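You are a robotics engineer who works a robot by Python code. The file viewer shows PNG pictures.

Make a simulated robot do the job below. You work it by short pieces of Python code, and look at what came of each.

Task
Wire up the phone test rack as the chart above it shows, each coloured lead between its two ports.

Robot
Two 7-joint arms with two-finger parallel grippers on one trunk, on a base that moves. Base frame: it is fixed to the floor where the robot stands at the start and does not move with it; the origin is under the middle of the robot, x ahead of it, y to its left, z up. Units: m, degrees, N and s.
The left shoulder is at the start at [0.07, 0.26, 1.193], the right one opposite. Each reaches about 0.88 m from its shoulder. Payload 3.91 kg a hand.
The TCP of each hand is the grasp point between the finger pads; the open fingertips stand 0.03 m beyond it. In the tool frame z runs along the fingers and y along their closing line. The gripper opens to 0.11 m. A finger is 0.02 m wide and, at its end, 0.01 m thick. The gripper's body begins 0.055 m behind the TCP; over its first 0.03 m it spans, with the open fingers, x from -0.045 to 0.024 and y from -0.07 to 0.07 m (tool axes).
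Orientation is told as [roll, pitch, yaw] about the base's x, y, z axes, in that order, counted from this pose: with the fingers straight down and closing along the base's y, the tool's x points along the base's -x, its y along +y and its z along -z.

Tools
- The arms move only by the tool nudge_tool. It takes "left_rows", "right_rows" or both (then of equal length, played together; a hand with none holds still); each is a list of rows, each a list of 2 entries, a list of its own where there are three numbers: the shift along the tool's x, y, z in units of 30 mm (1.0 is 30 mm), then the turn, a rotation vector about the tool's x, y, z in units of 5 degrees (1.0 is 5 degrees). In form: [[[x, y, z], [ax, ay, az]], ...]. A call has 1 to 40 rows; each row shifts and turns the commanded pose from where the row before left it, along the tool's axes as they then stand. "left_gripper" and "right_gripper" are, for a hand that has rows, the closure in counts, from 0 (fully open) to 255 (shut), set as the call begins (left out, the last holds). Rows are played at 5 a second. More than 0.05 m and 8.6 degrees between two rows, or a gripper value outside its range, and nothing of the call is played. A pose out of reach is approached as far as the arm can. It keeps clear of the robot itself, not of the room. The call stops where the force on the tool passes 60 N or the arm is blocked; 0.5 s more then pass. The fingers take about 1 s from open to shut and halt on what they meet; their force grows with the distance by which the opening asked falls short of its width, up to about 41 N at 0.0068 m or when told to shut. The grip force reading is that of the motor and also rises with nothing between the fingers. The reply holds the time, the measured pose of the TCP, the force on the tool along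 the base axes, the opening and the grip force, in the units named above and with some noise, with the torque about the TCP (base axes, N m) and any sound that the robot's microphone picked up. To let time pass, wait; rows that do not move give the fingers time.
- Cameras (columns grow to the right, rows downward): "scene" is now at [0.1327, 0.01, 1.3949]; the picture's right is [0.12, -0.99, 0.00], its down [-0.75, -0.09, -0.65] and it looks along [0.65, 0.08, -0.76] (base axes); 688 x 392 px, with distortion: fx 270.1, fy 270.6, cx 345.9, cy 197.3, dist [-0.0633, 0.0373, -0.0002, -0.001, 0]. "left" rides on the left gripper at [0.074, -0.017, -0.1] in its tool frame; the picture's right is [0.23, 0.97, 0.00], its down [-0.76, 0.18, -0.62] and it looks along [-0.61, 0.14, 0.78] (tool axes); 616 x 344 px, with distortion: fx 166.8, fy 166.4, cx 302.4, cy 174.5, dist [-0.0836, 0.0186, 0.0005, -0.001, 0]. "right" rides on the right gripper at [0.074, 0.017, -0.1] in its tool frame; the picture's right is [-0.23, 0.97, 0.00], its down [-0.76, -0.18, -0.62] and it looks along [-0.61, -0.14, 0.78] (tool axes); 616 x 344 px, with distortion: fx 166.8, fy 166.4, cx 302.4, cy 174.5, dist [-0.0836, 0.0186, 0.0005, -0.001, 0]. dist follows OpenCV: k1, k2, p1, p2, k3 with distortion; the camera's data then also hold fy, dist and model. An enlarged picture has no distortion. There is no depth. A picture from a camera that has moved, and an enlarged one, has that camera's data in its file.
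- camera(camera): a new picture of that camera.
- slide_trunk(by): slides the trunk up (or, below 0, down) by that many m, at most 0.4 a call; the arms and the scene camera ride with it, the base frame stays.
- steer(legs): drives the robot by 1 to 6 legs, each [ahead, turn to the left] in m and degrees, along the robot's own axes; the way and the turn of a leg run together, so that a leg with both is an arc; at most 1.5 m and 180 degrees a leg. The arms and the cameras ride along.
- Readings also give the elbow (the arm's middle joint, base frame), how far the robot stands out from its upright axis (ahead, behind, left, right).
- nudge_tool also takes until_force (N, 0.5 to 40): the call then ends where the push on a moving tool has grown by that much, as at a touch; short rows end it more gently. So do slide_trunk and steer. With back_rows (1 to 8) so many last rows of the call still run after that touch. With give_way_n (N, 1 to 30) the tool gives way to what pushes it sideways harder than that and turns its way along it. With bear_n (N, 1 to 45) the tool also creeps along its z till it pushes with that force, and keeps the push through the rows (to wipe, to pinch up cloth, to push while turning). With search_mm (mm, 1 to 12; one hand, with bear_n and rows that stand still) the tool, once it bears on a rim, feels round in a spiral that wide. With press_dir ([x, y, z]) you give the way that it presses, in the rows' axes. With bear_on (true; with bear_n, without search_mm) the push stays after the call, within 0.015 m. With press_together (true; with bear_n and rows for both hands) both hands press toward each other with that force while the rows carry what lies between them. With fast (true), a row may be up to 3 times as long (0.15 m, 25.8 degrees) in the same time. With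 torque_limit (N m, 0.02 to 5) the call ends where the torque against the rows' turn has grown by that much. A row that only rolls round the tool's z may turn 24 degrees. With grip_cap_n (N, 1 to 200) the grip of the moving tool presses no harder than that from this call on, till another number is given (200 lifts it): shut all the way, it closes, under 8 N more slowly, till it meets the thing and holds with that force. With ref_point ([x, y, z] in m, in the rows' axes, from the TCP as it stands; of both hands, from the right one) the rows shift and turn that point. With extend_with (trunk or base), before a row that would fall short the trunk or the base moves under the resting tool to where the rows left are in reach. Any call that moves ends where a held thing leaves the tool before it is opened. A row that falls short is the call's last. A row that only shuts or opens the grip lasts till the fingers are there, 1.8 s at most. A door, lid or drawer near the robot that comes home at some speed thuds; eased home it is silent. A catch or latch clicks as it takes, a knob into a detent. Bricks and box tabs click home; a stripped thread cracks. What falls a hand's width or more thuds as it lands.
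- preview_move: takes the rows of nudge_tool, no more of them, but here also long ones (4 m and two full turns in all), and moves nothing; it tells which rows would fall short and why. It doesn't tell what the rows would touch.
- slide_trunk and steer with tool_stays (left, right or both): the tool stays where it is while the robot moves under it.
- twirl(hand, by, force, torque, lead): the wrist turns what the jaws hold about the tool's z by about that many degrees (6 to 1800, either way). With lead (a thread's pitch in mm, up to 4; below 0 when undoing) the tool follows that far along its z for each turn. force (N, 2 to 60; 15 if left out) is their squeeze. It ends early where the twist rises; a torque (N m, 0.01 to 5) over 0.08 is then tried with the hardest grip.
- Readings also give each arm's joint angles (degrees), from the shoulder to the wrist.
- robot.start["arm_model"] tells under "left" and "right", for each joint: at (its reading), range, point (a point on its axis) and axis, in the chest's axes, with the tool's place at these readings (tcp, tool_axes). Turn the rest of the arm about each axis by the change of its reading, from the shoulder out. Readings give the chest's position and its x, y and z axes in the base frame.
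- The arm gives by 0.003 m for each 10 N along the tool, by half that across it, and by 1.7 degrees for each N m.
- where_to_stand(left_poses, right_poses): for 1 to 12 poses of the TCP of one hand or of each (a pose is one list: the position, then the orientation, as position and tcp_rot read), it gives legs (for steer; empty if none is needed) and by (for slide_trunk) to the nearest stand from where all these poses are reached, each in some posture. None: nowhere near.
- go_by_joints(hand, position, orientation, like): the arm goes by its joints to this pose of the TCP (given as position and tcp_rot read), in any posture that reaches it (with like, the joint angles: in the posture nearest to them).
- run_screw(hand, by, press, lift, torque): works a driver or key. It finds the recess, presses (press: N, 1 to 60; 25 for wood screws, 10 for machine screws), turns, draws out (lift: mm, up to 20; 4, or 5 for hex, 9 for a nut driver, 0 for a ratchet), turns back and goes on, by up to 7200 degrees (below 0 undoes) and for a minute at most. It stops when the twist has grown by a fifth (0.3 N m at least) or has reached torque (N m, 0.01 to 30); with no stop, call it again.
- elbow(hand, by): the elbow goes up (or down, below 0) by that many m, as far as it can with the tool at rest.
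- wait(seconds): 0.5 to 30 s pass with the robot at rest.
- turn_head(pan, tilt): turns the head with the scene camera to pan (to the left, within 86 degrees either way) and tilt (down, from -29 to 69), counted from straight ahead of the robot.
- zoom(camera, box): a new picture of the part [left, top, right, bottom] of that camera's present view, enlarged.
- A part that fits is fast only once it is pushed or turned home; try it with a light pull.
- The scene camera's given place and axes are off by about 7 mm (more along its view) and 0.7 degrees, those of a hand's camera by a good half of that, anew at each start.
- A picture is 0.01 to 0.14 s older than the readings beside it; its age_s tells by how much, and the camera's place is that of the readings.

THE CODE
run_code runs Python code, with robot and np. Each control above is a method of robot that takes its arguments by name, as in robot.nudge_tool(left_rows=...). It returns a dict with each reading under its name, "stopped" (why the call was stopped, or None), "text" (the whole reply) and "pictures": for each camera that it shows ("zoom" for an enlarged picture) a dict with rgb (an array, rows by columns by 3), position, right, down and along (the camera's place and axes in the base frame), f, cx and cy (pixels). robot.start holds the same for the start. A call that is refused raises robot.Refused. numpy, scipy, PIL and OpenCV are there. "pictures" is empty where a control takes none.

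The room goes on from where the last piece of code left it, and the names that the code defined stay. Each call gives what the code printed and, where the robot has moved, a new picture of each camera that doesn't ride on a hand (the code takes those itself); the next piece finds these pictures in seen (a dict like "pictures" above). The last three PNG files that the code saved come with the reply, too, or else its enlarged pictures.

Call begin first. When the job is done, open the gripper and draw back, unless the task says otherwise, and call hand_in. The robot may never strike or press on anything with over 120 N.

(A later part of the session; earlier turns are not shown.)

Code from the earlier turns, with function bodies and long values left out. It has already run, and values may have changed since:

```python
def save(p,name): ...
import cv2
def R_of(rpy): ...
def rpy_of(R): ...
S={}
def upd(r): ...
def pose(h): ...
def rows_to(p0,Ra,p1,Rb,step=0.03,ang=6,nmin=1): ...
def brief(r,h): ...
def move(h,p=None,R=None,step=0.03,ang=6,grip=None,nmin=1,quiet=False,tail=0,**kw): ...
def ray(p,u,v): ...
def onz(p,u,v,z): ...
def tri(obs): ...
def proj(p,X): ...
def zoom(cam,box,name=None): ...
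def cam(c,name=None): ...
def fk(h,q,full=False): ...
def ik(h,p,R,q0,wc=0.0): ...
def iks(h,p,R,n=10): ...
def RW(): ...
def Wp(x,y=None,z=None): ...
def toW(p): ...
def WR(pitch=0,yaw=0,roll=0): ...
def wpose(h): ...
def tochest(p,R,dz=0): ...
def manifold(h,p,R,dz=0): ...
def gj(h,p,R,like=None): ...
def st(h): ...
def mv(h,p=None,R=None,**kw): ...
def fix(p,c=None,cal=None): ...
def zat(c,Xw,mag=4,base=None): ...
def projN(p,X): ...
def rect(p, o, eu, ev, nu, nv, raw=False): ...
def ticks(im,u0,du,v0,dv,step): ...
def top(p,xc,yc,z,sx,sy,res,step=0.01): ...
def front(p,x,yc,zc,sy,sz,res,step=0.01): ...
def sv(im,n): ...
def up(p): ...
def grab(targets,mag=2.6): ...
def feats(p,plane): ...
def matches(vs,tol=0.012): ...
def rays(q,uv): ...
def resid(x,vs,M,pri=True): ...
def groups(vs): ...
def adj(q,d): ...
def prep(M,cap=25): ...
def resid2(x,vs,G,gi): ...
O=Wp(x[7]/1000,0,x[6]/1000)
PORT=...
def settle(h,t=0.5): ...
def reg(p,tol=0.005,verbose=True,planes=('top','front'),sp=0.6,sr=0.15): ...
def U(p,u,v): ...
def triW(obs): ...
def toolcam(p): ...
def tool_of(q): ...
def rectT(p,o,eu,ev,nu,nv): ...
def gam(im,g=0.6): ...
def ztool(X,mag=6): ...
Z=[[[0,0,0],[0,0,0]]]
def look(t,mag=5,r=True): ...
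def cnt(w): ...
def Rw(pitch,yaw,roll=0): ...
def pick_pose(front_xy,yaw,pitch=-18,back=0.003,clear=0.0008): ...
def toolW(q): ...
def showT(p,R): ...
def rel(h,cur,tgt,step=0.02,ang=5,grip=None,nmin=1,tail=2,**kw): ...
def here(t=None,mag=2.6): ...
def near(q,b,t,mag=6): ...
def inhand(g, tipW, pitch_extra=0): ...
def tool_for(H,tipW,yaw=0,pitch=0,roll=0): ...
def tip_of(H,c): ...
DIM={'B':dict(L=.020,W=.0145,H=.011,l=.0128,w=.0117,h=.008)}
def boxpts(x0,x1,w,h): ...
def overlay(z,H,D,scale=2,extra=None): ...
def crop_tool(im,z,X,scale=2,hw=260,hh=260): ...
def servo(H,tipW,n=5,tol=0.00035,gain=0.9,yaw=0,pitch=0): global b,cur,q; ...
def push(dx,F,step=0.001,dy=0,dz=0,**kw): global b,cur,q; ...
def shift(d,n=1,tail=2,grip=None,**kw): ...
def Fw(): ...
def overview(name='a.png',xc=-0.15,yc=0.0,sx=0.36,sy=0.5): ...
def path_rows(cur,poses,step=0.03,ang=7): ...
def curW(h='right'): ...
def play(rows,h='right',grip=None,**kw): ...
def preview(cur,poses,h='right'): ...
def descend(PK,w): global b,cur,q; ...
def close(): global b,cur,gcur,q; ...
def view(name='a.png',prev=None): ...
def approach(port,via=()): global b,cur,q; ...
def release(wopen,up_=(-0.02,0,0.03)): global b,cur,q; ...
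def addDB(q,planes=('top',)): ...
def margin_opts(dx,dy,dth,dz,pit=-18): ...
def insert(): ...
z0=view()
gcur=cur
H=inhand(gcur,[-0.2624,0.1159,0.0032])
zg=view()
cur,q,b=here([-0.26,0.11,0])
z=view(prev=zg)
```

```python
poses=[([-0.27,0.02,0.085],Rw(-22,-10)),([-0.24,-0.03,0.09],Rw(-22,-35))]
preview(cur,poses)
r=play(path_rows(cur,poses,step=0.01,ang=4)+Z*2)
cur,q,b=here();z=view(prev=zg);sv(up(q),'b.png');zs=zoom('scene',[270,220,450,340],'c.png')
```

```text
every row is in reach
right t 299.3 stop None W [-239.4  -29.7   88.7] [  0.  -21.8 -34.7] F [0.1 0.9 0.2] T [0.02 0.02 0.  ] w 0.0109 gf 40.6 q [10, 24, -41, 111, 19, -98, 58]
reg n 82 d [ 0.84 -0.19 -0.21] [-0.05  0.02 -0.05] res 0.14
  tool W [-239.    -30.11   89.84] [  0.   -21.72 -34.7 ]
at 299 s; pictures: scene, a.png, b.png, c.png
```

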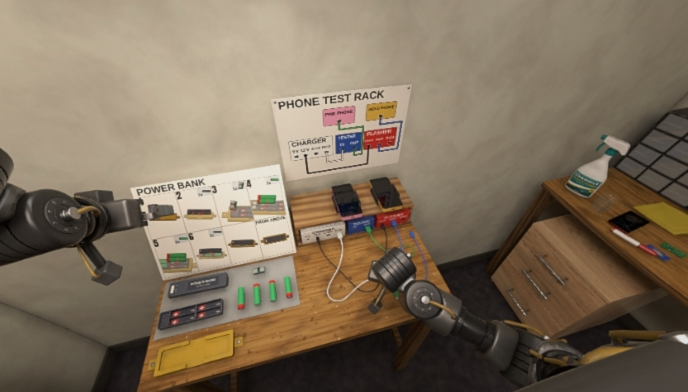

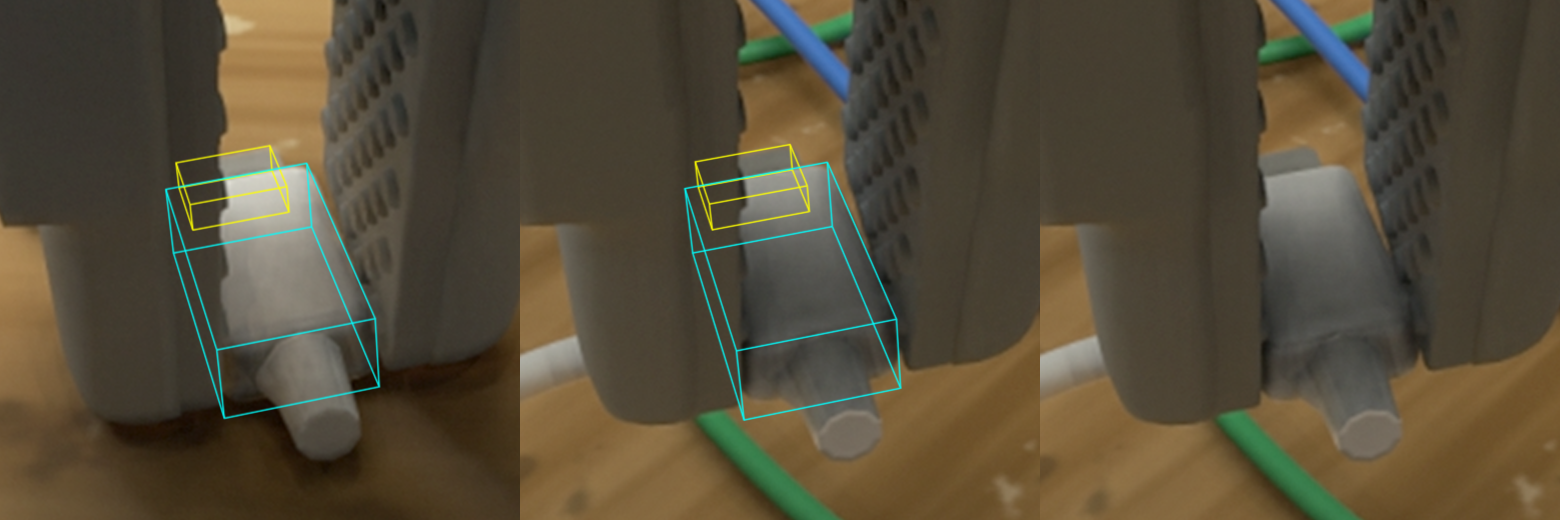

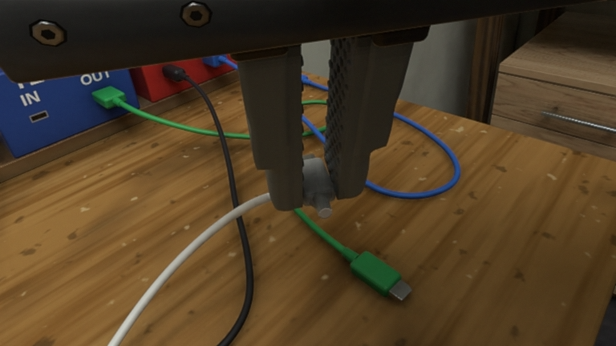

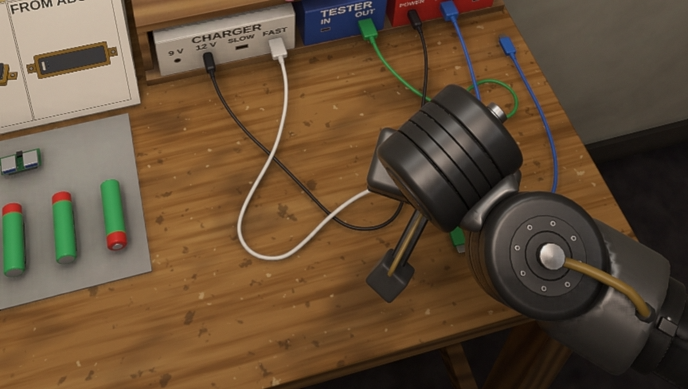

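```python
via=[([-0.19,-0.025,0.09],Rw(-22,10)),([-0.11,-0.005,0.08],Rw(-22,15))]
preview(cur,via)
approach('IN',via)
zs=zoom('scene',[270,200,450,320],'c.png')
servo(H,np.array(PORT['IN'])+[-0.004,0.0003,0],tol=0.0004)
z=view('a.png',zg);sv(up(q),'b.png')
```

```text
every row is in reach
right t 304.0 stop None W [-51.2  -0.1  62.6] [ -0.2 -22.3   0. ] F [-1.6  0.3 -0.5] T [-0.01 -0.01  0.  ] w 0.0109 gf 40.0 q [24, -2, -8, 72, 9, -74, -1]
reg n 174 d [-0.38  0.89 -0.65] [0.1  0.05 0.01] res 0.1
  tool W [-50.28  -0.59  63.46] [ -0.18 -22.01  -0.06]
   TIP [-19.72  -0.73  36.49]
right t 305.2 stop None W [-35.2   3.1  60.8] [ -0.2 -22.3   0.1] F [-0.7 -0.7  0. ] T [0.04 0.01 0.03] w 0.0109 gf 39.8 q [27, -3, -7, 68, 9, -73, 0]
reg n 161 d [-0.2  -0.12  0.41] [-0.07 -0.03  0.03] res 0.1
  tool W [-34.83   2.78  62.31] [ -0.17 -22.21  -0.04]
   TIP err [-0.17  1.46 -0.34]
right t 305.9 stop None W [-34.2   1.   62.7] [ -0.2 -22.3   0.1] F [ 0.2  0.5 -0.6] T [-0.    0.03 -0.02] w 0.0109 gf 39.9 q [27, -3, -7, 68, 9, -73, -1]
reg n 178 d [0.13 0.15 0.21] [ 0.06 -0.04 -0.07] res 0.1
  tool W [-34.4    0.67  63.08] [ -0.17 -22.19  -0.03]
   TIP err [ 0.25 -0.66  0.41]
right t 306.6 stop None W [-35.2   1.4  61.6] [ -0.2 -22.3   0.1] F [-0.  -0.2 -0.1] T [-0.02  0.02  0.01] w 0.0109 gf 39.7 q [27, -3, -7, 68, 9, -73, 0]
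reg n 190 d [-1.09 -1.16  0.16] [ 0.03  0.11 -0.13] res 0.11
  tool W [-34.96   2.24  61.93] [ -0.24 -22.13  -0.11]
   TIP err [-0.34  0.82 -0.77]
right t 307.3 stop None W [-34.3   0.6  61.6] [ -0.2 -22.3   0.1] F [ 0.  -0.3 -0.8] T [-0.02 -0.02 -0.05] w 0.0109 gf 40.3 q [27, -3, -7, 68, 9, -73, -1]
reg n 167 d [-0.91 -0.58  0.75] [ 0.08 -0.02 -0.08] res 0.11
  tool W [-34.05   1.12  62.77] [ -0.22 -22.11  -0.1 ]
   TIP err [ 0.56 -0.28  0.06]
at 307 s; pictures: scene, c.png, a.png, b.png
```

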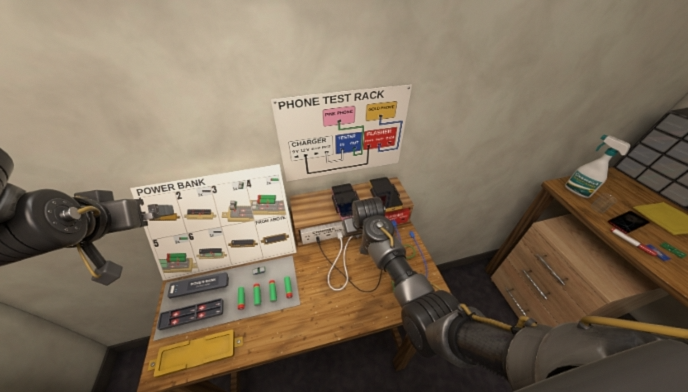

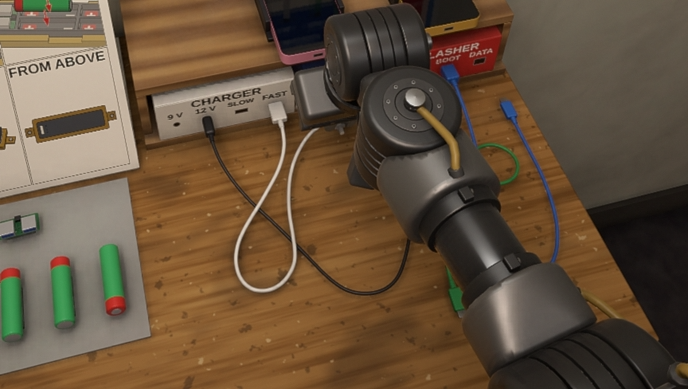

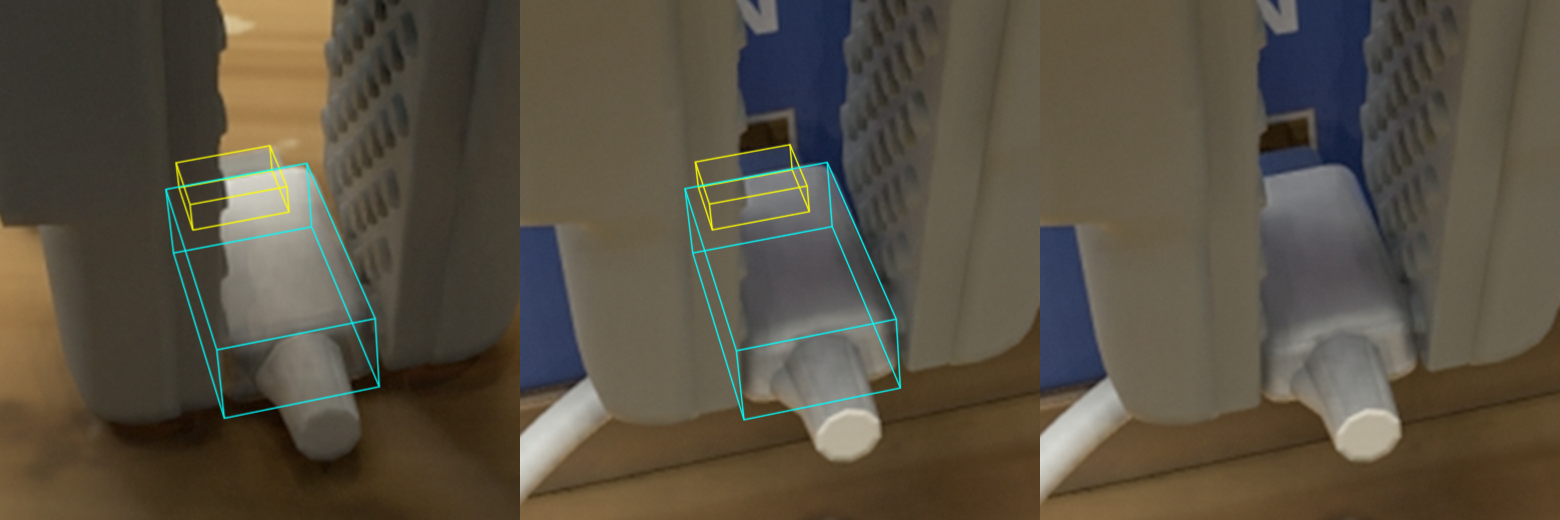

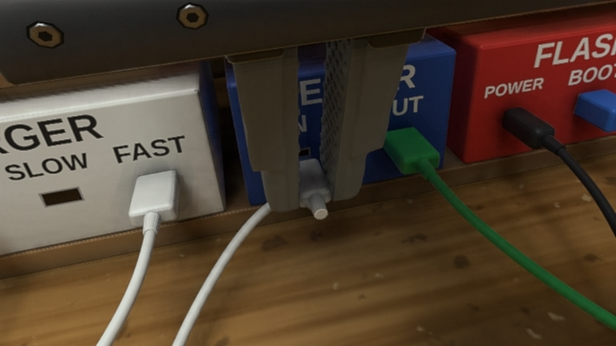

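```python
r=push(0.008,7,step=0.0005);z=view(prev=zg)
```

```text
right t 311.2 stop stopped in row 16 (right hand): the force on the tool changed by as much as was asked; the commanded pose now lies on the row's line, as far along as the tool got W [-27.9   1.   62.7] [ -0.3 -21.6   0. ] F [-0.7 -0.4 -1.9] T [-0.01  0.07 -0.02] w 0.0109 gf 40.6 q [29, -3, -7, 65, 8, -72, 0]
   >> stopped in row 16 (right hand): the force on the tool changed by as much as was asked; the commanded pose now lies on the row's line, as far along as the tool got
reg n 164 d [-0.43  0.2  -0.47] [ 0.04  0.07 -0.07] res 0.11
  tool W [-28.2    0.82  62.72] [ -0.23 -21.44  -0.11]
   TIP [ 2.09  0.62 35.45]
at 311 s; pictures: scene, a.png
```

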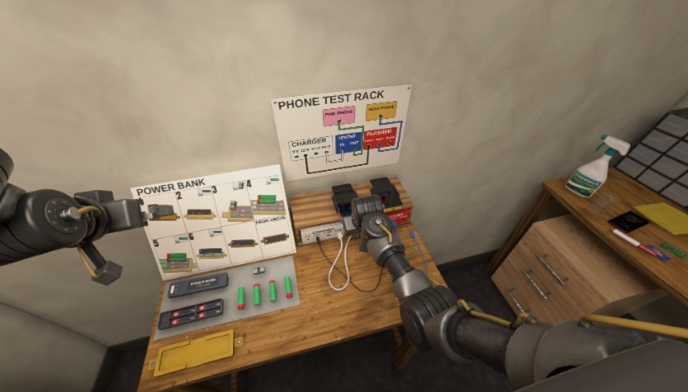

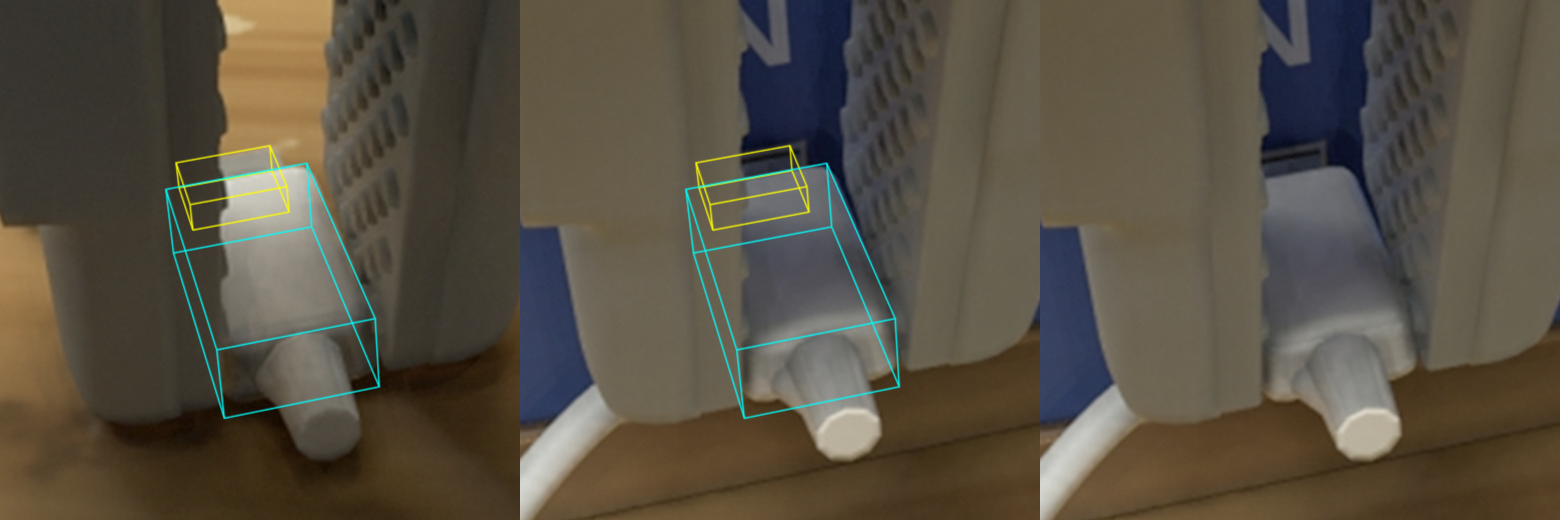

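```python
r=push(0.0105,18,step=0.0006);z=view(prev=zg)
```

```text
right t 315.1 stop None W [-23.9   1.5  61.4] [  0.1 -21.3  -0.2] F [-14.3   0.5  -1. ] T [-0.01  0.38  0.01] w 0.0109 gf 40.6 q [30, -3, -6, 63, 8, -72, 0]
   >> heard: snap
reg n 167 d [ 0.57 -0.3  -0.07] [-0.   -0.03 -0.06] res 0.1
  tool W [-23.48   1.    62.8 ] [  0.07 -21.19  -0.24]
   TIP [ 6.7   0.92 35.4 ]
at 315 s; pictures: scene, a.png
```

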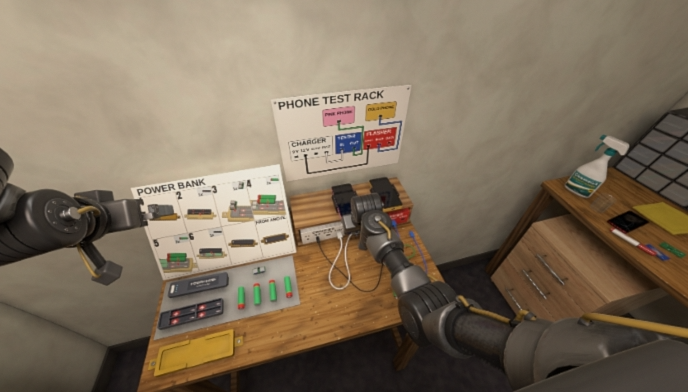

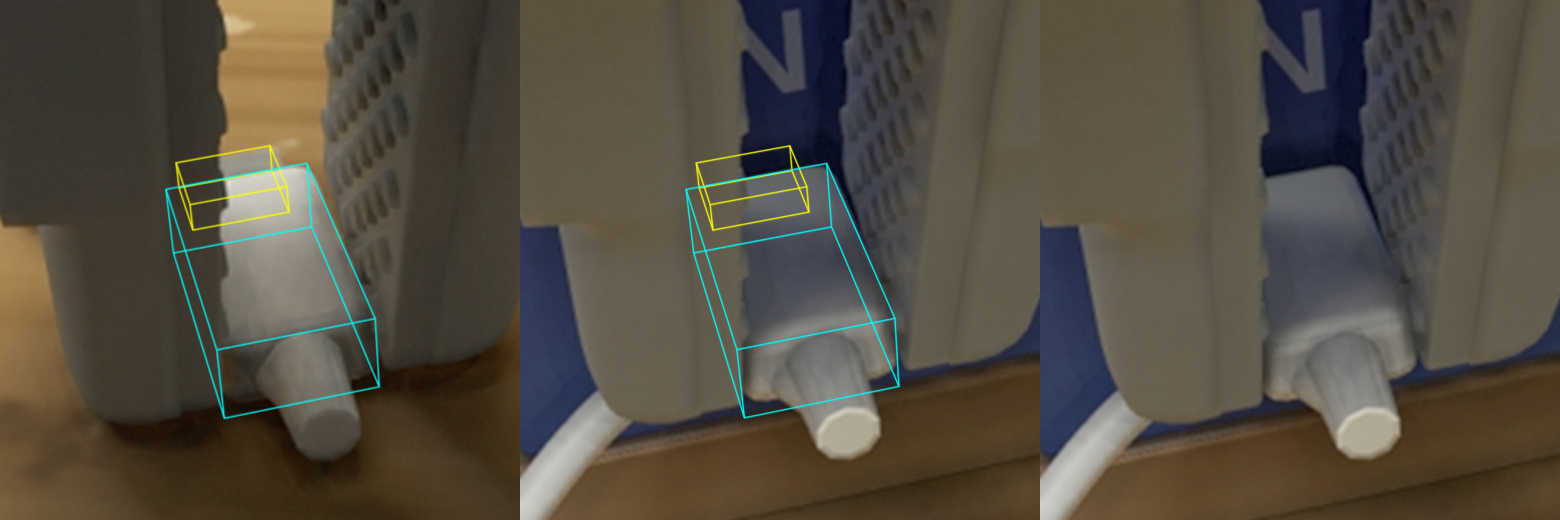

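```python
release(0.024)
upd(robot.nudge_tool(right_rows=Z*4,right_gripper=cnt(0.08)))
r=mv('right',[-0.07,0.005,0.09],WR(-22),tail=3)
v=look([-0.03,0.02,0.03],4);sv(up(v),'a.png')
zs=zoom('scene',[270,200,450,320],'c.png')
```

```text
right t 316.2 stop None W [-24.1   1.5  61.2] [ -0.  -21.5  -0.2] F [-5.8 -0.4 -1.9] T [-0.02  0.23  0.02] w 0.0109 gf 39.9 q [29, -3, -6, 64, 8, -72, 0]
right t 317.3 stop None W [-24.3   1.4  61.1] [  0.  -21.8  -0.2] F [-2.2 -0.3 -2.6] T [-0.01  0.11  0.01] w 0.0109 gf 41.1 q [29, -3, -6, 64, 8, -72, -1]
right t 318.4 stop None W [-24.4   1.4  61. ] [  0.  -22.1  -0.3] F [ 2.2 -0.5 -2.4] T [-0.05  0.02 -0.04] w 0.0109 gf 40.6 q [29, -3, -6, 65, 8, -72, 0]
reg n 162 d [-0.4  -0.62  1.16] [ 0.02 -0.12 -0.09] res 0.12
  tool W [-23.91   1.06  62.33] [  0.05 -22.17  -0.24]
   TIP after pull [ 6.73  0.96 35.45]
right t 320.0 stop None W [-26.3   1.9  62.1] [  0.  -22.1  -0.3] F [-0.1  0.1  0.2] T [-0.02  0.   -0.01] w 0.0239 gf 0.0 q [29, -3, -6, 65, 8, -72, 0]
right t 320.8 stop None W [-30.3   2.3  74.1] [  0.  -22.1  -0.3] F [-0.2 -0.4 -0.3] T [-0.01  0.03 -0.01] w 0.0239 gf 0.1 q [28, -3, -7, 68, 9, -74, 0]
right t 322.0 stop None W [-48.8   2.3 105.4] [  0.  -22.1  -0.3] F [-0.3  0.3  0.7] T [ 0.02 -0.   -0.01] w 0.0239 gf 0.1 q [25, -2, -9, 79, 10, -82, 0]
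right t 324.7 stop None W [-70.5   5.9  90. ] [  0.1 -22.1   0.3] F [-0.5  0.9  0. ] T [0.02 0.01 0.02] w 0.0793 gf 0.1 q [22, -1, -10, 82, 10, -81, 0]
reg n 213 d [ 0.55 -0.63 -0.35] [-0.05  0.03 -0.02] res 0.08
at 325 s; pictures: scene, a.png, c.png
```

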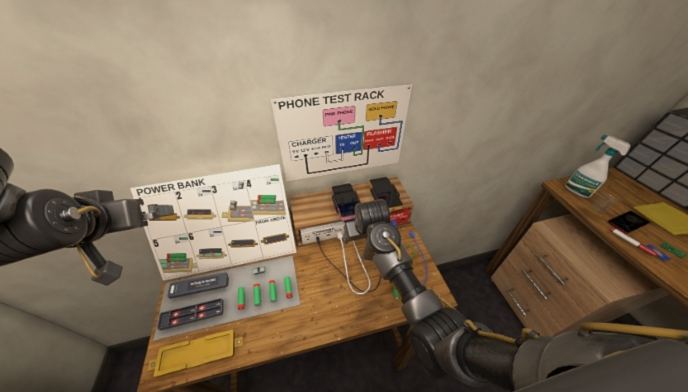

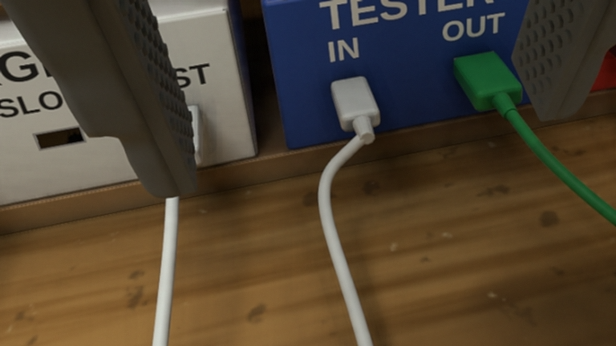

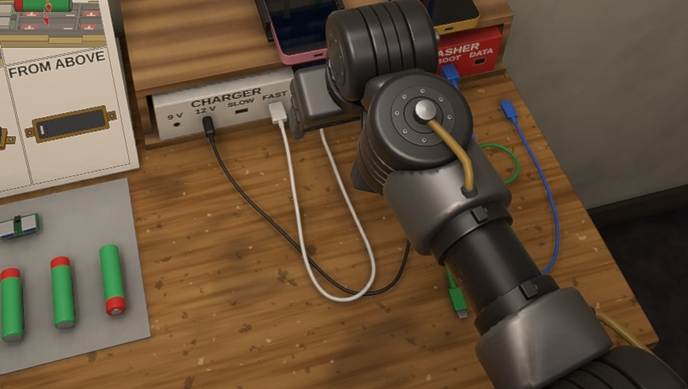

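```python
poses=[([-0.085,0.0,0.10],Rw(-35,-50))]
preview(curW(),poses)
r=play(path_rows(curW(),poses,step=0.01,ang=5)+Z*2,grip=0)
v=look([-0.035,0.005,0.025],5)
robot.wait(seconds=1.0)
v_=look([-0.035,0.005,0.025],5)
sv(np.vstack([up(v),up(v_)]),'a.png')
```

```text
every row is in reach
right t 327.6 stop None W [-85.2  -0.6  99.4] [  0.  -35.1 -50.1] F [-0.7 -0.6 -0.3] T [0.02 0.02 0.  ] w 0.1101 gf 0.1 q [37, 10, -64, 72, 58, -94, 46]
reg n 153 d [ 0.36 -1.35  0.14] [-0.06 -0.05  0.06] res 0.1
reg n 138 d [ 0.44 -1.27  0.16] [-0.08 -0.04  0.06] res 0.1
at 329 s; pictures: scene, a.png
```

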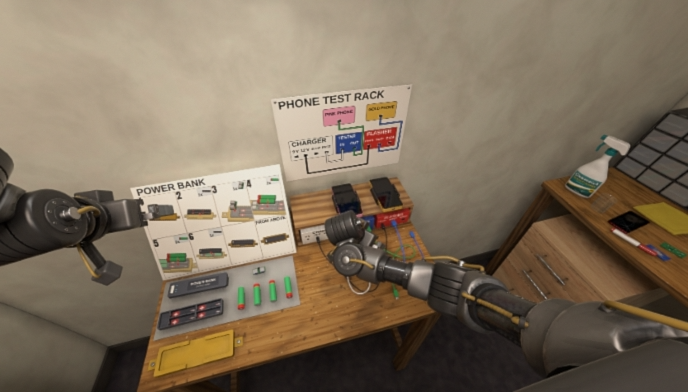

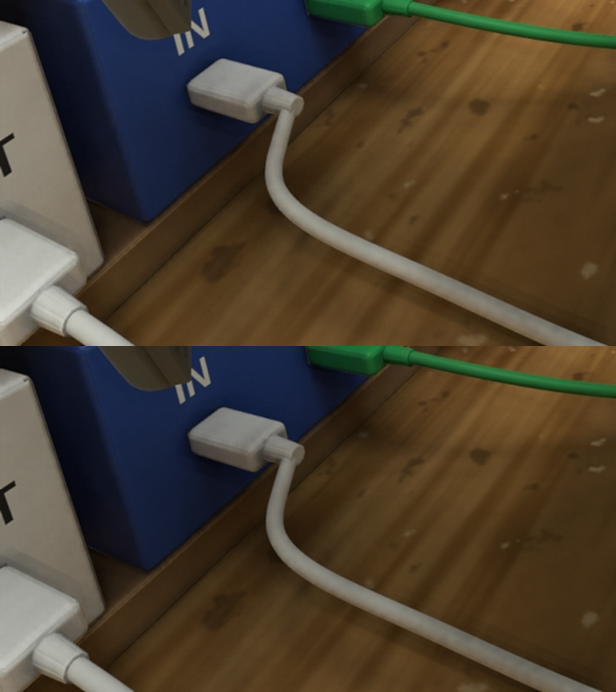

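```python
vs1=v_['wide']
r=play(path_rows(curW(),[([-0.085,0.0,0.10],Rw(-18,0))],step=0.01,ang=6)+Z*2,grip=0)
cur,q,b=here([-0.06,0.0,0.01])
def center_line(p):
    rgb=p['rgb'].astype(float);m=(rgb.min(2)>85)&(rgb.max(2)-rgb.min(2)<30)
    return m
for xx in np.arange(-0.03,-0.121,-0.01):
    ys=np.arange(-0.02,0.03,0.0004);zs_=np.arange(0.0,0.04,0.0004)
    Y,Zz=np.meshgrid(ys,zs_);X=np.stack([np.full_like(Y,xx),Y,Zz],-1)@RW().T+O
    sc=np.ones_like(Y,bool)
    for p in(vs1,q):
        u,vv=projN(p,X);m=center_line(p)
        sc&=cv2.remap(m.astype(np.uint8),u.astype(np.float32),vv.astype(np.float32),cv2.INTER_NEAREST)>0
    if sc.any(): print(round(xx*1000),(np.median(Y[sc])*1000).round(1),(np.median(Zz[sc])*1000).round(1),sc.sum())
sv(np.vstack([up(vs1),up(q)]),'a.png')
```

```text
right t 330.9 stop None W [-84.9  -0.8 100.3] [  0.3 -18.    0. ] F [-0.  -0.5  0.5] T [-0.01 -0.04  0.  ] w 0.1101 gf 0.0 q [22, -1, -10, 84, 16, -88, -5]
reg n 156 d [ 0.16 -1.18  0.15] [-0.07 -0.09 -0.06] res 0.1
  tool W [-84.81   0.   101.24] [  0.17 -17.88  -0.07]
-30 7.6 32.4 395
-40 16.8 25.2 138
-50 16.8 22.4 126
-60 16.0 20.0 142
-70 15.2 18.4 112
-80 14.4 16.8 90
-90 14.0 15.2 79
-100 13.2 14.0 86
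-110 12.4 12.8 96
-120 11.6 11.6 109
at 331 s; pictures: scene, a.png
```

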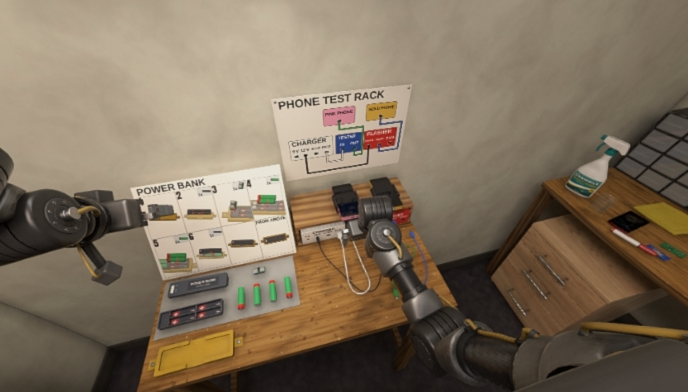

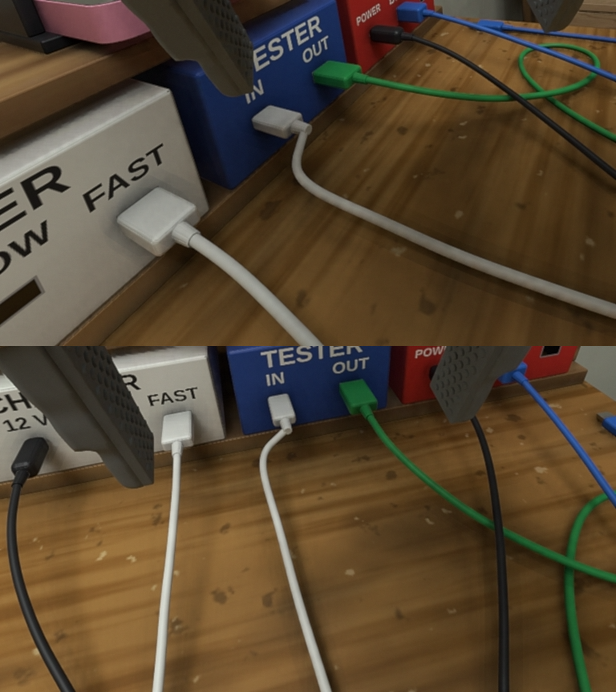

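```python
r=play(path_rows(curW(),[([-0.10,-0.02,0.115],Rw(-33,-12))])+Z)
r=upd(robot.elbow(hand='right',by=0.25));st('right');print(S['right_elbow'])
r=play(path_rows(curW(),[([-0.16,-0.05,0.15],Rw(-10,15))])+Z)
print(S['right_elbow'])
```

```text
right t 332.2 stop None W [-100.2  -19.6  114.8] [ -0.4 -33.2 -12.1] F [-0.2  0.  -1. ] T [-0.    0.03  0.02] w 0.1101 gf 0.1 q [17, 9, -27, 95, 30, -79, 10]
right t 334.8 stop None W [-101.   -19.7  115. ] [ -0.5 -33.  -12.1] F [ 0.1  0.  -0.3] T [0.02 0.01 0.01] w 0.1101 gf 0.1 q [46, 30, -63, 91, -62, -64, 131]
   >> right hand out of reach, approached as far as the arm can: row 1
[0.4478, -0.0829, 1.1967]
right t 336.6 stop None W [-158.6  -50.4  150.2] [  0.  -10.   15.4] F [-0.7  0.6  0.4] T [0.   0.   0.05] w 0.1101 gf 0.1 q [62, 38, -75, 96, -80, -28, 126]
[0.4592, -0.1268, 1.2781]
at 337 s; pictures: scene
```

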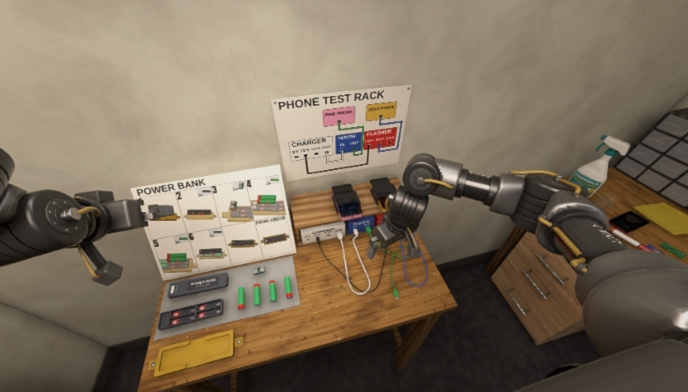

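```python
v1=look([-0.24,-0.058,0.004],6)
poses=[([-0.19,-0.06,0.13],Rw(-5,90)),([-0.215,-0.06,0.075],Rw(-15,175))]
preview(curW(),poses)
r=play(path_rows(curW(),poses)+Z*3,grip=cnt(0.06))
cur,q,b=here([-0.22,-0.06,0]);v2=near(q,b,[-0.24,-0.058,0.004])
sv(np.hstack([top(v,-0.24,-0.058,0.0062,0.055,0.05,0.0001,0.005) for v in(v1,v2)]),'b.png');sv(up(q),'a.png')
```

```text
reg n 115 d [-0.66 -1.01  0.18] [-0.04  0.05 -0.01] res 0.15
every row is in reach
right t 342.1 stop None W [-217.   -60.1   75.6] [ -0.1 -15.1 174.9] F [-0.1  0.9 -0.2] T [-0.02  0.   -0.01] w 0.0602 gf 0.0 q [73, 30, -110, 79, -68, 3, -34]
reg n 74 d [ 1.3  -1.55 -0.12] [-0.02 -0.06 -0.02] res 0.15
  tool W [-216.35  -60.14   75.83] [ -0.04 -14.93 174.83]
at 342 s; pictures: scene, b.png, a.png
```

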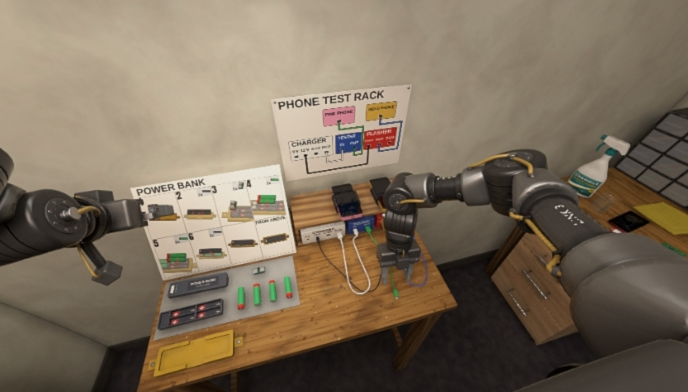

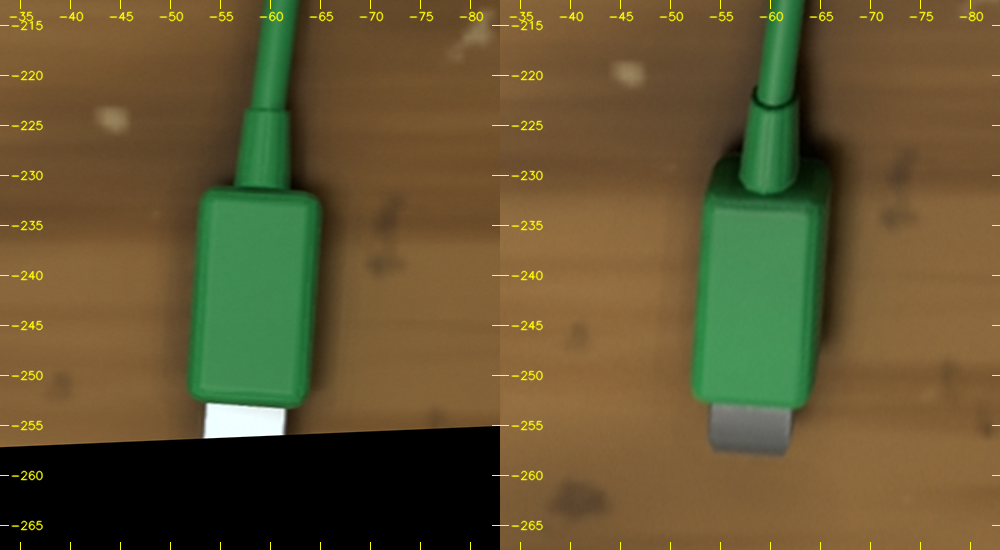

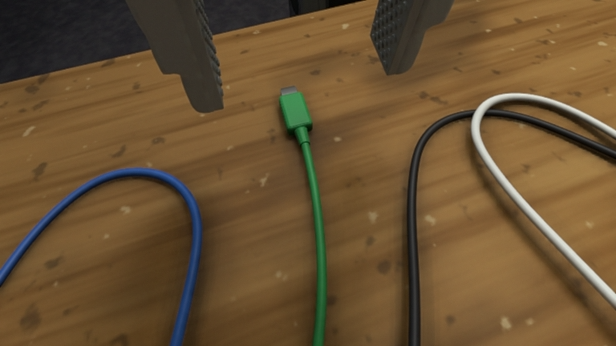

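```python
addDB(q)
PK=pick_pose([-0.2530,-0.0579],176.6,pitch=-14,back=0.0035,clear=0.0012);showT(*PK)
descend(PK,0.023)
close()
D=DIM['C'];H=inhand(gcur,[-0.2596,-0.0575,0.0032]);print(H);zg=view()
r=play(path_rows(cur,[(cur[0]+[0,0.0,0.04],cur[1]),([-0.22,-0.03,0.12],Rw(-14,100))],step=0.01,ang=5)+Z)
a=zoom('scene',[300,190,480,320])
r=play(path_rows(curW(),[([-0.17,0.0,0.135],Rw(-14,20))],step=0.01,ang=5)+Z)
c=zoom('scene',[300,190,480,320])
sv(np.vstack([a['rgb'],c['rgb']]),'b.png')
cur,q,b=here();z=view(prev=zg)
```

```text
tool W [-232.77  -59.1    29.89] [  0.  -14.  176.6]
right t 344.0 stop None W [-233.7  -57.9   41.3] [  0.1 -14.2 176.7] F [-0.7 -0.1 -0.6] T [0.01 0.03 0.01] w 0.0232 gf 0.1 q [69, 29, -111, 79, -65, -1, -36]
reg n 95 d [-0.37 -1.59  0.44] [-0.02 -0.06  0.01] res 0.12
  tool W [-232.4   -57.97   42.52] [  0.2  -14.16 176.71]
right t 345.6 stop None W [-233.9  -60.5   31.8] [ -0.4 -14.1 176.4] F [ 0.1 -0.8 -1. ] T [-0.   -0.02  0.04] w 0.0232 gf 0.0 q [68, 29, -111, 77, -64, 0, -37]
reg n 87 d [-0.23  0.83 -0.72] [-0.01 -0.04 -0.06] res 0.1
  tool W [-231.98  -60.65   32.8 ] [ -0.4  -14.02 176.32]
right t 347.0 stop None W [-234.   -57.8   28.7] [  0.1 -14.2 176.6] F [-0.4 -0.1  0.1] T [-0.    0.03  0.01] w 0.0232 gf 0.0 q [68, 28, -111, 76, -64, 0, -37]
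reg n 76 d [ 0.59 -1.2   0.04] [-0.02 -0.07 -0.02] res 0.12
  tool W [-232.07  -58.44   30.11] [  0.18 -14.09 176.7 ]
   err [0.69 0.67 0.22] corner z 1.42
right t 348.8 stop None W [-233.8  -57.7   28.6] [  0.2 -14.2 176.6] F [0.3 0.3 0.1] T [-0.    0.03 -0.02] w 0.0113 gf 41.5 q [68, 28, -111, 76, -64, 0, -37]
reg n 92 d [ 0.6  -1.14  0.07] [-0.01 -0.06 -0.02] res 0.14
  tool W [-231.91  -58.32   30.07] [  0.18 -14.11 176.71]
(array([-0.0203,  0.    ,  0.0328]), array([[-0.9698,  0.    , -0.2438],
       [ 0.    ,  1.    ,  0.    ],
       [ 0.2438,  0.    , -0.9698]]))
right t 353.5 stop None W [-223.   -28.2  118.1] [ -0.2 -13.8 100.1] F [-0.4 -0.4 -0.7] T [ 0.02 -0.03  0.  ] w 0.0113 gf 40.7 q [67, 42, -92, 99, -64, -10, 43]
right t 357.3 stop None W [-168.4   -1.   135.8] [  0.1 -14.   20.2] F [-0.3 -0.2 -0.1] T [ 0.02 -0.02 -0.01] w 0.0114 gf 40.9 q [65, 35, -85, 100, -72, -31, 128]
reg n 207 d [-0.29 -0.86 -0.01] [ 0.02 -0.09 -0.03] res 0.13
  tool W [-168.7    -0.55  137.1 ] [  0.1  -13.97  20.14]
at 357 s; pictures: scene, b.png, a.png
```

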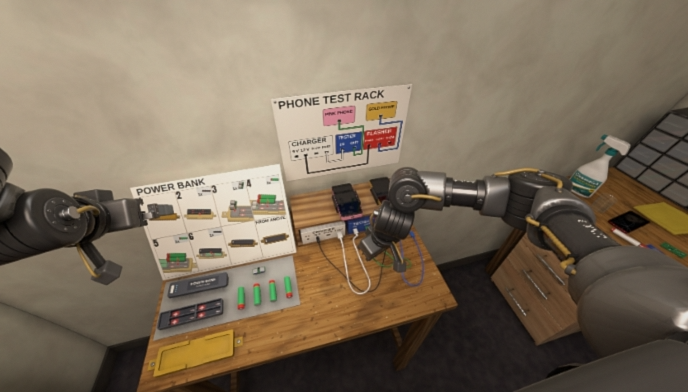

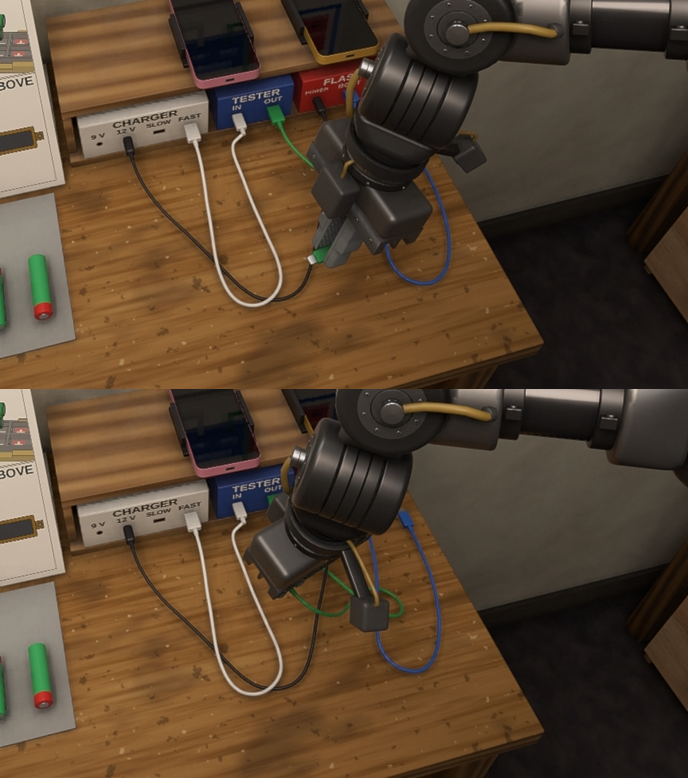

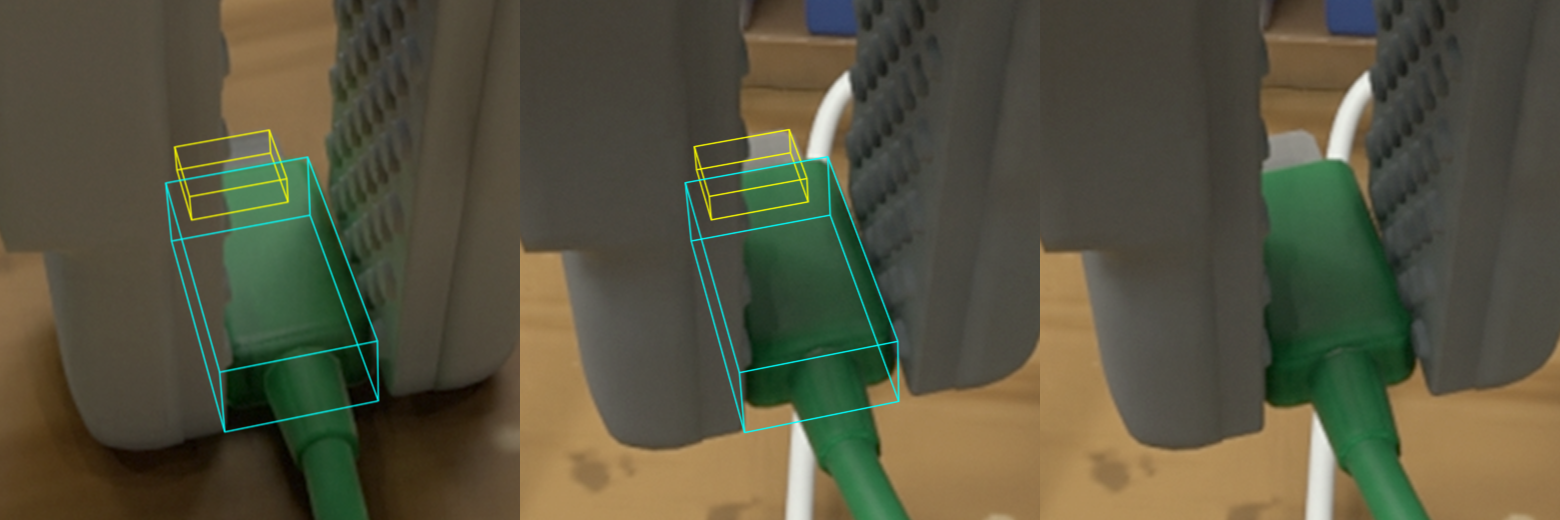

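```python
approach('PINK',[([-0.10,0.011,0.132],Rw(-14,0))])
servo(H,np.array(PORT['PINK'])+[-0.0045,0.0002,-0.0002],tol=0.0004)
z=view('a.png',zg);sv(up(q),'b.png');zs=zoom('scene',[300,170,480,310],'c.png')
```

```text
right t 359.8 stop None W [-47.7  12.  130.2] [ -0.1 -13.8  -0.1] F [-0.5  0.5 -0.4] T [-0.03 -0.01 -0.02] w 0.0111 gf 40.4 q [68, 21, -83, 64, -69, -27, 127]
reg n 245 d [-0.55 -1.32  0.77] [-0.09  0.03 -0.01] res 0.1
  tool W [-47.65  11.64 130.49] [ -0.15 -13.82  -0.2 ]
   TIP [-20.09  11.46 103.48]
right t 361.1 stop None W [-32.   10.3 128.9] [ -0.1 -13.9  -0.2] F [-0.2 -0.2 -1.4] T [-0.01  0.04  0.02] w 0.0111 gf 40.8 q [69, 19, -83, 58, -67, -25, 124]
reg n 223 d [-0.65  0.15  1.2 ] [ 0.04  0.03 -0.03] res 0.11
  tool W [-32.09  10.24 130.09] [ -0.09 -13.88  -0.18]
   TIP err [-0.  -1.   0.3]
right t 361.8 stop None W [-33.6  12.7 128.4] [ -0.1 -13.8  -0.2] F [0.7 0.2 0.2] T [ 0.01 -0.02  0.  ] w 0.0111 gf 40.5 q [69, 19, -83, 59, -67, -25, 124]
reg n 229 d [-0.16 -1.14 -0.56] [ 0.04  0.05 -0.08] res 0.1
  tool W [-32.44  11.67 129.85] [ -0.17 -13.76  -0.23]
   TIP err [-0.41  0.37  0.01]
at 362 s; pictures: scene, a.png, b.png, c.png
```

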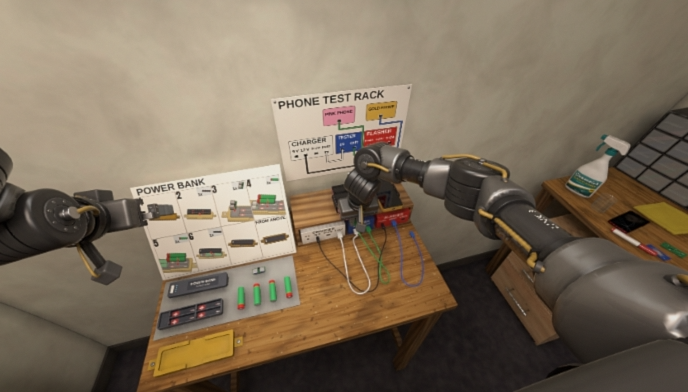

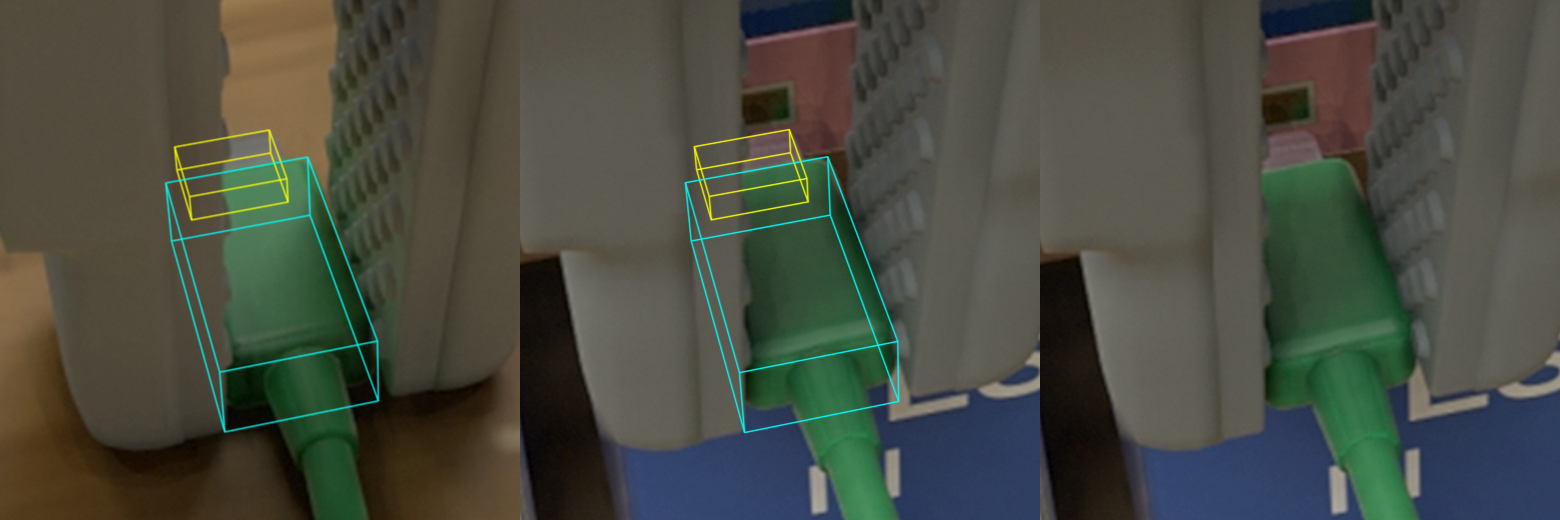

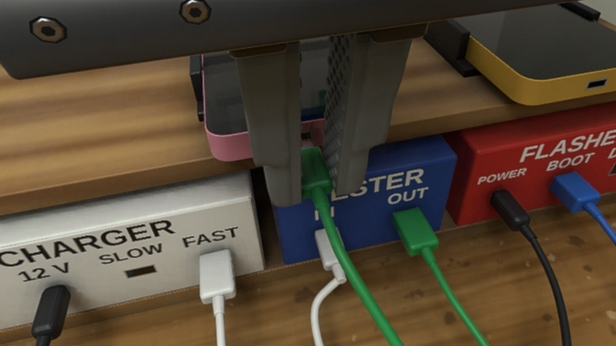

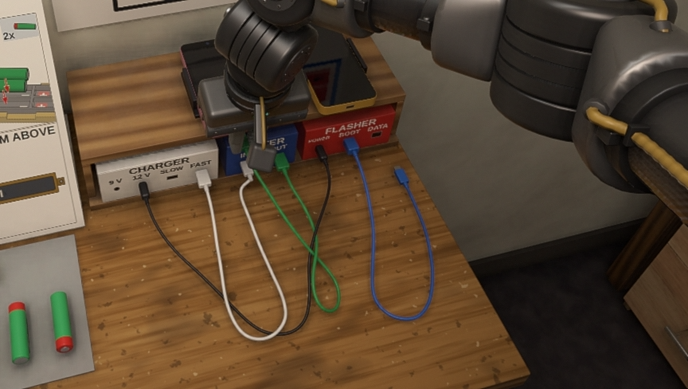

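```python
r=push(0.009,8,step=0.0005,dy=-0.0002);z=view(prev=zg)
sv(front(q,0,0.0,0.1,0.12,0.04,0.00015,0.005),'b.png')
```

```text
right t 365.9 stop None W [-26.6  11.5 129. ] [ -0.1 -13.3  -0.1] F [-6.7  0.3 -2.5] T [-0.    0.23 -0.01] w 0.0111 gf 40.5 q [70, 17, -83, 55, -67, -24, 122]
reg n 240 d [0.05 0.17 0.5 ] [ 0.   -0.08 -0.06] res 0.09
  tool W [-26.11  11.34 129.91] [ -0.19 -13.26  -0.07]
   TIP [  1.18  11.2  102.62]
at 366 s; pictures: scene, a.png, b.png
```

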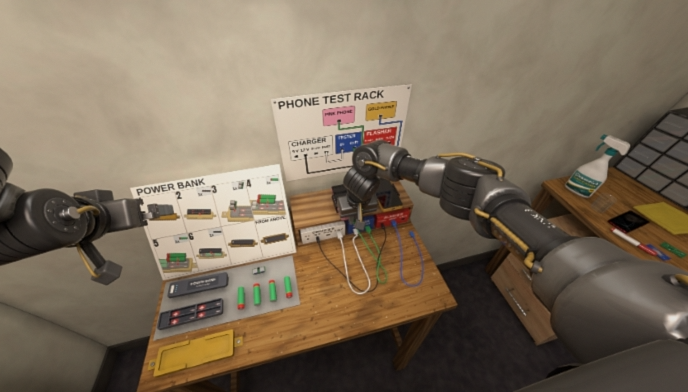

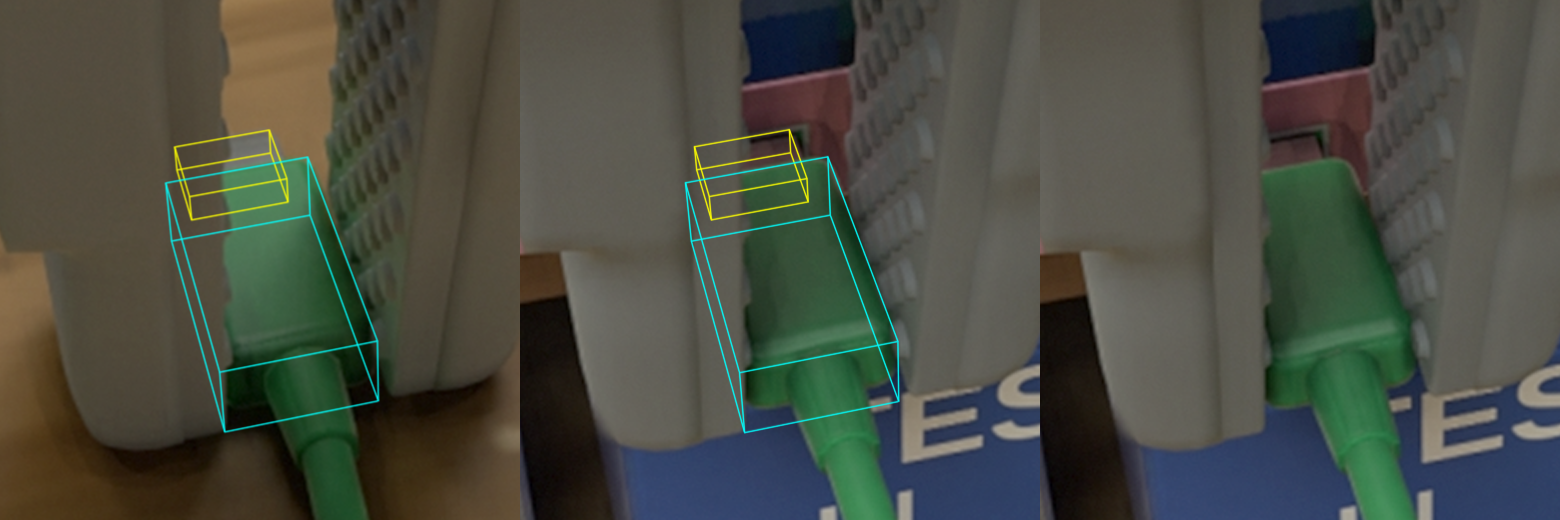

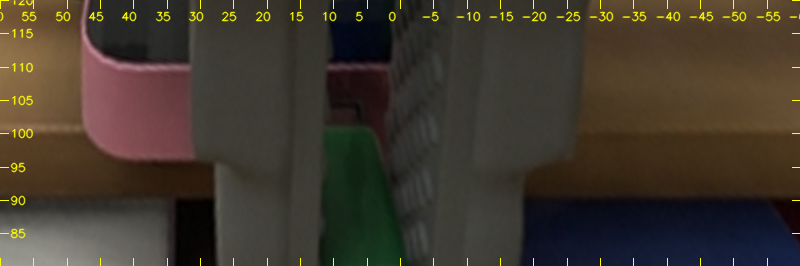

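```python
r=push(0.009,12,step=0.0006,dz=-0.0003);z=view(prev=zg)
sv(front(q,0,0.0,0.1,0.12,0.04,0.00015,0.005),'b.png')
```

```text
right t 369.3 stop None W [-20.   11.2 129.3] [ -0.2 -13.1   0. ] F [-13.2   0.7  -1. ] T [0.02 0.36 0.02] w 0.0111 gf 40.9 q [70, 16, -84, 51, -67, -22, 120]
   >> heard: snap
reg n 236 d [-0.68 -0.45  0.58] [ 0.06  0.05 -0.05] res 0.1
  tool W [-20.94  11.11 129.92] [ -0.15 -12.93   0.02]
   TIP [  6.19  11.03 102.49]
at 369 s; pictures: scene, a.png, b.png
```

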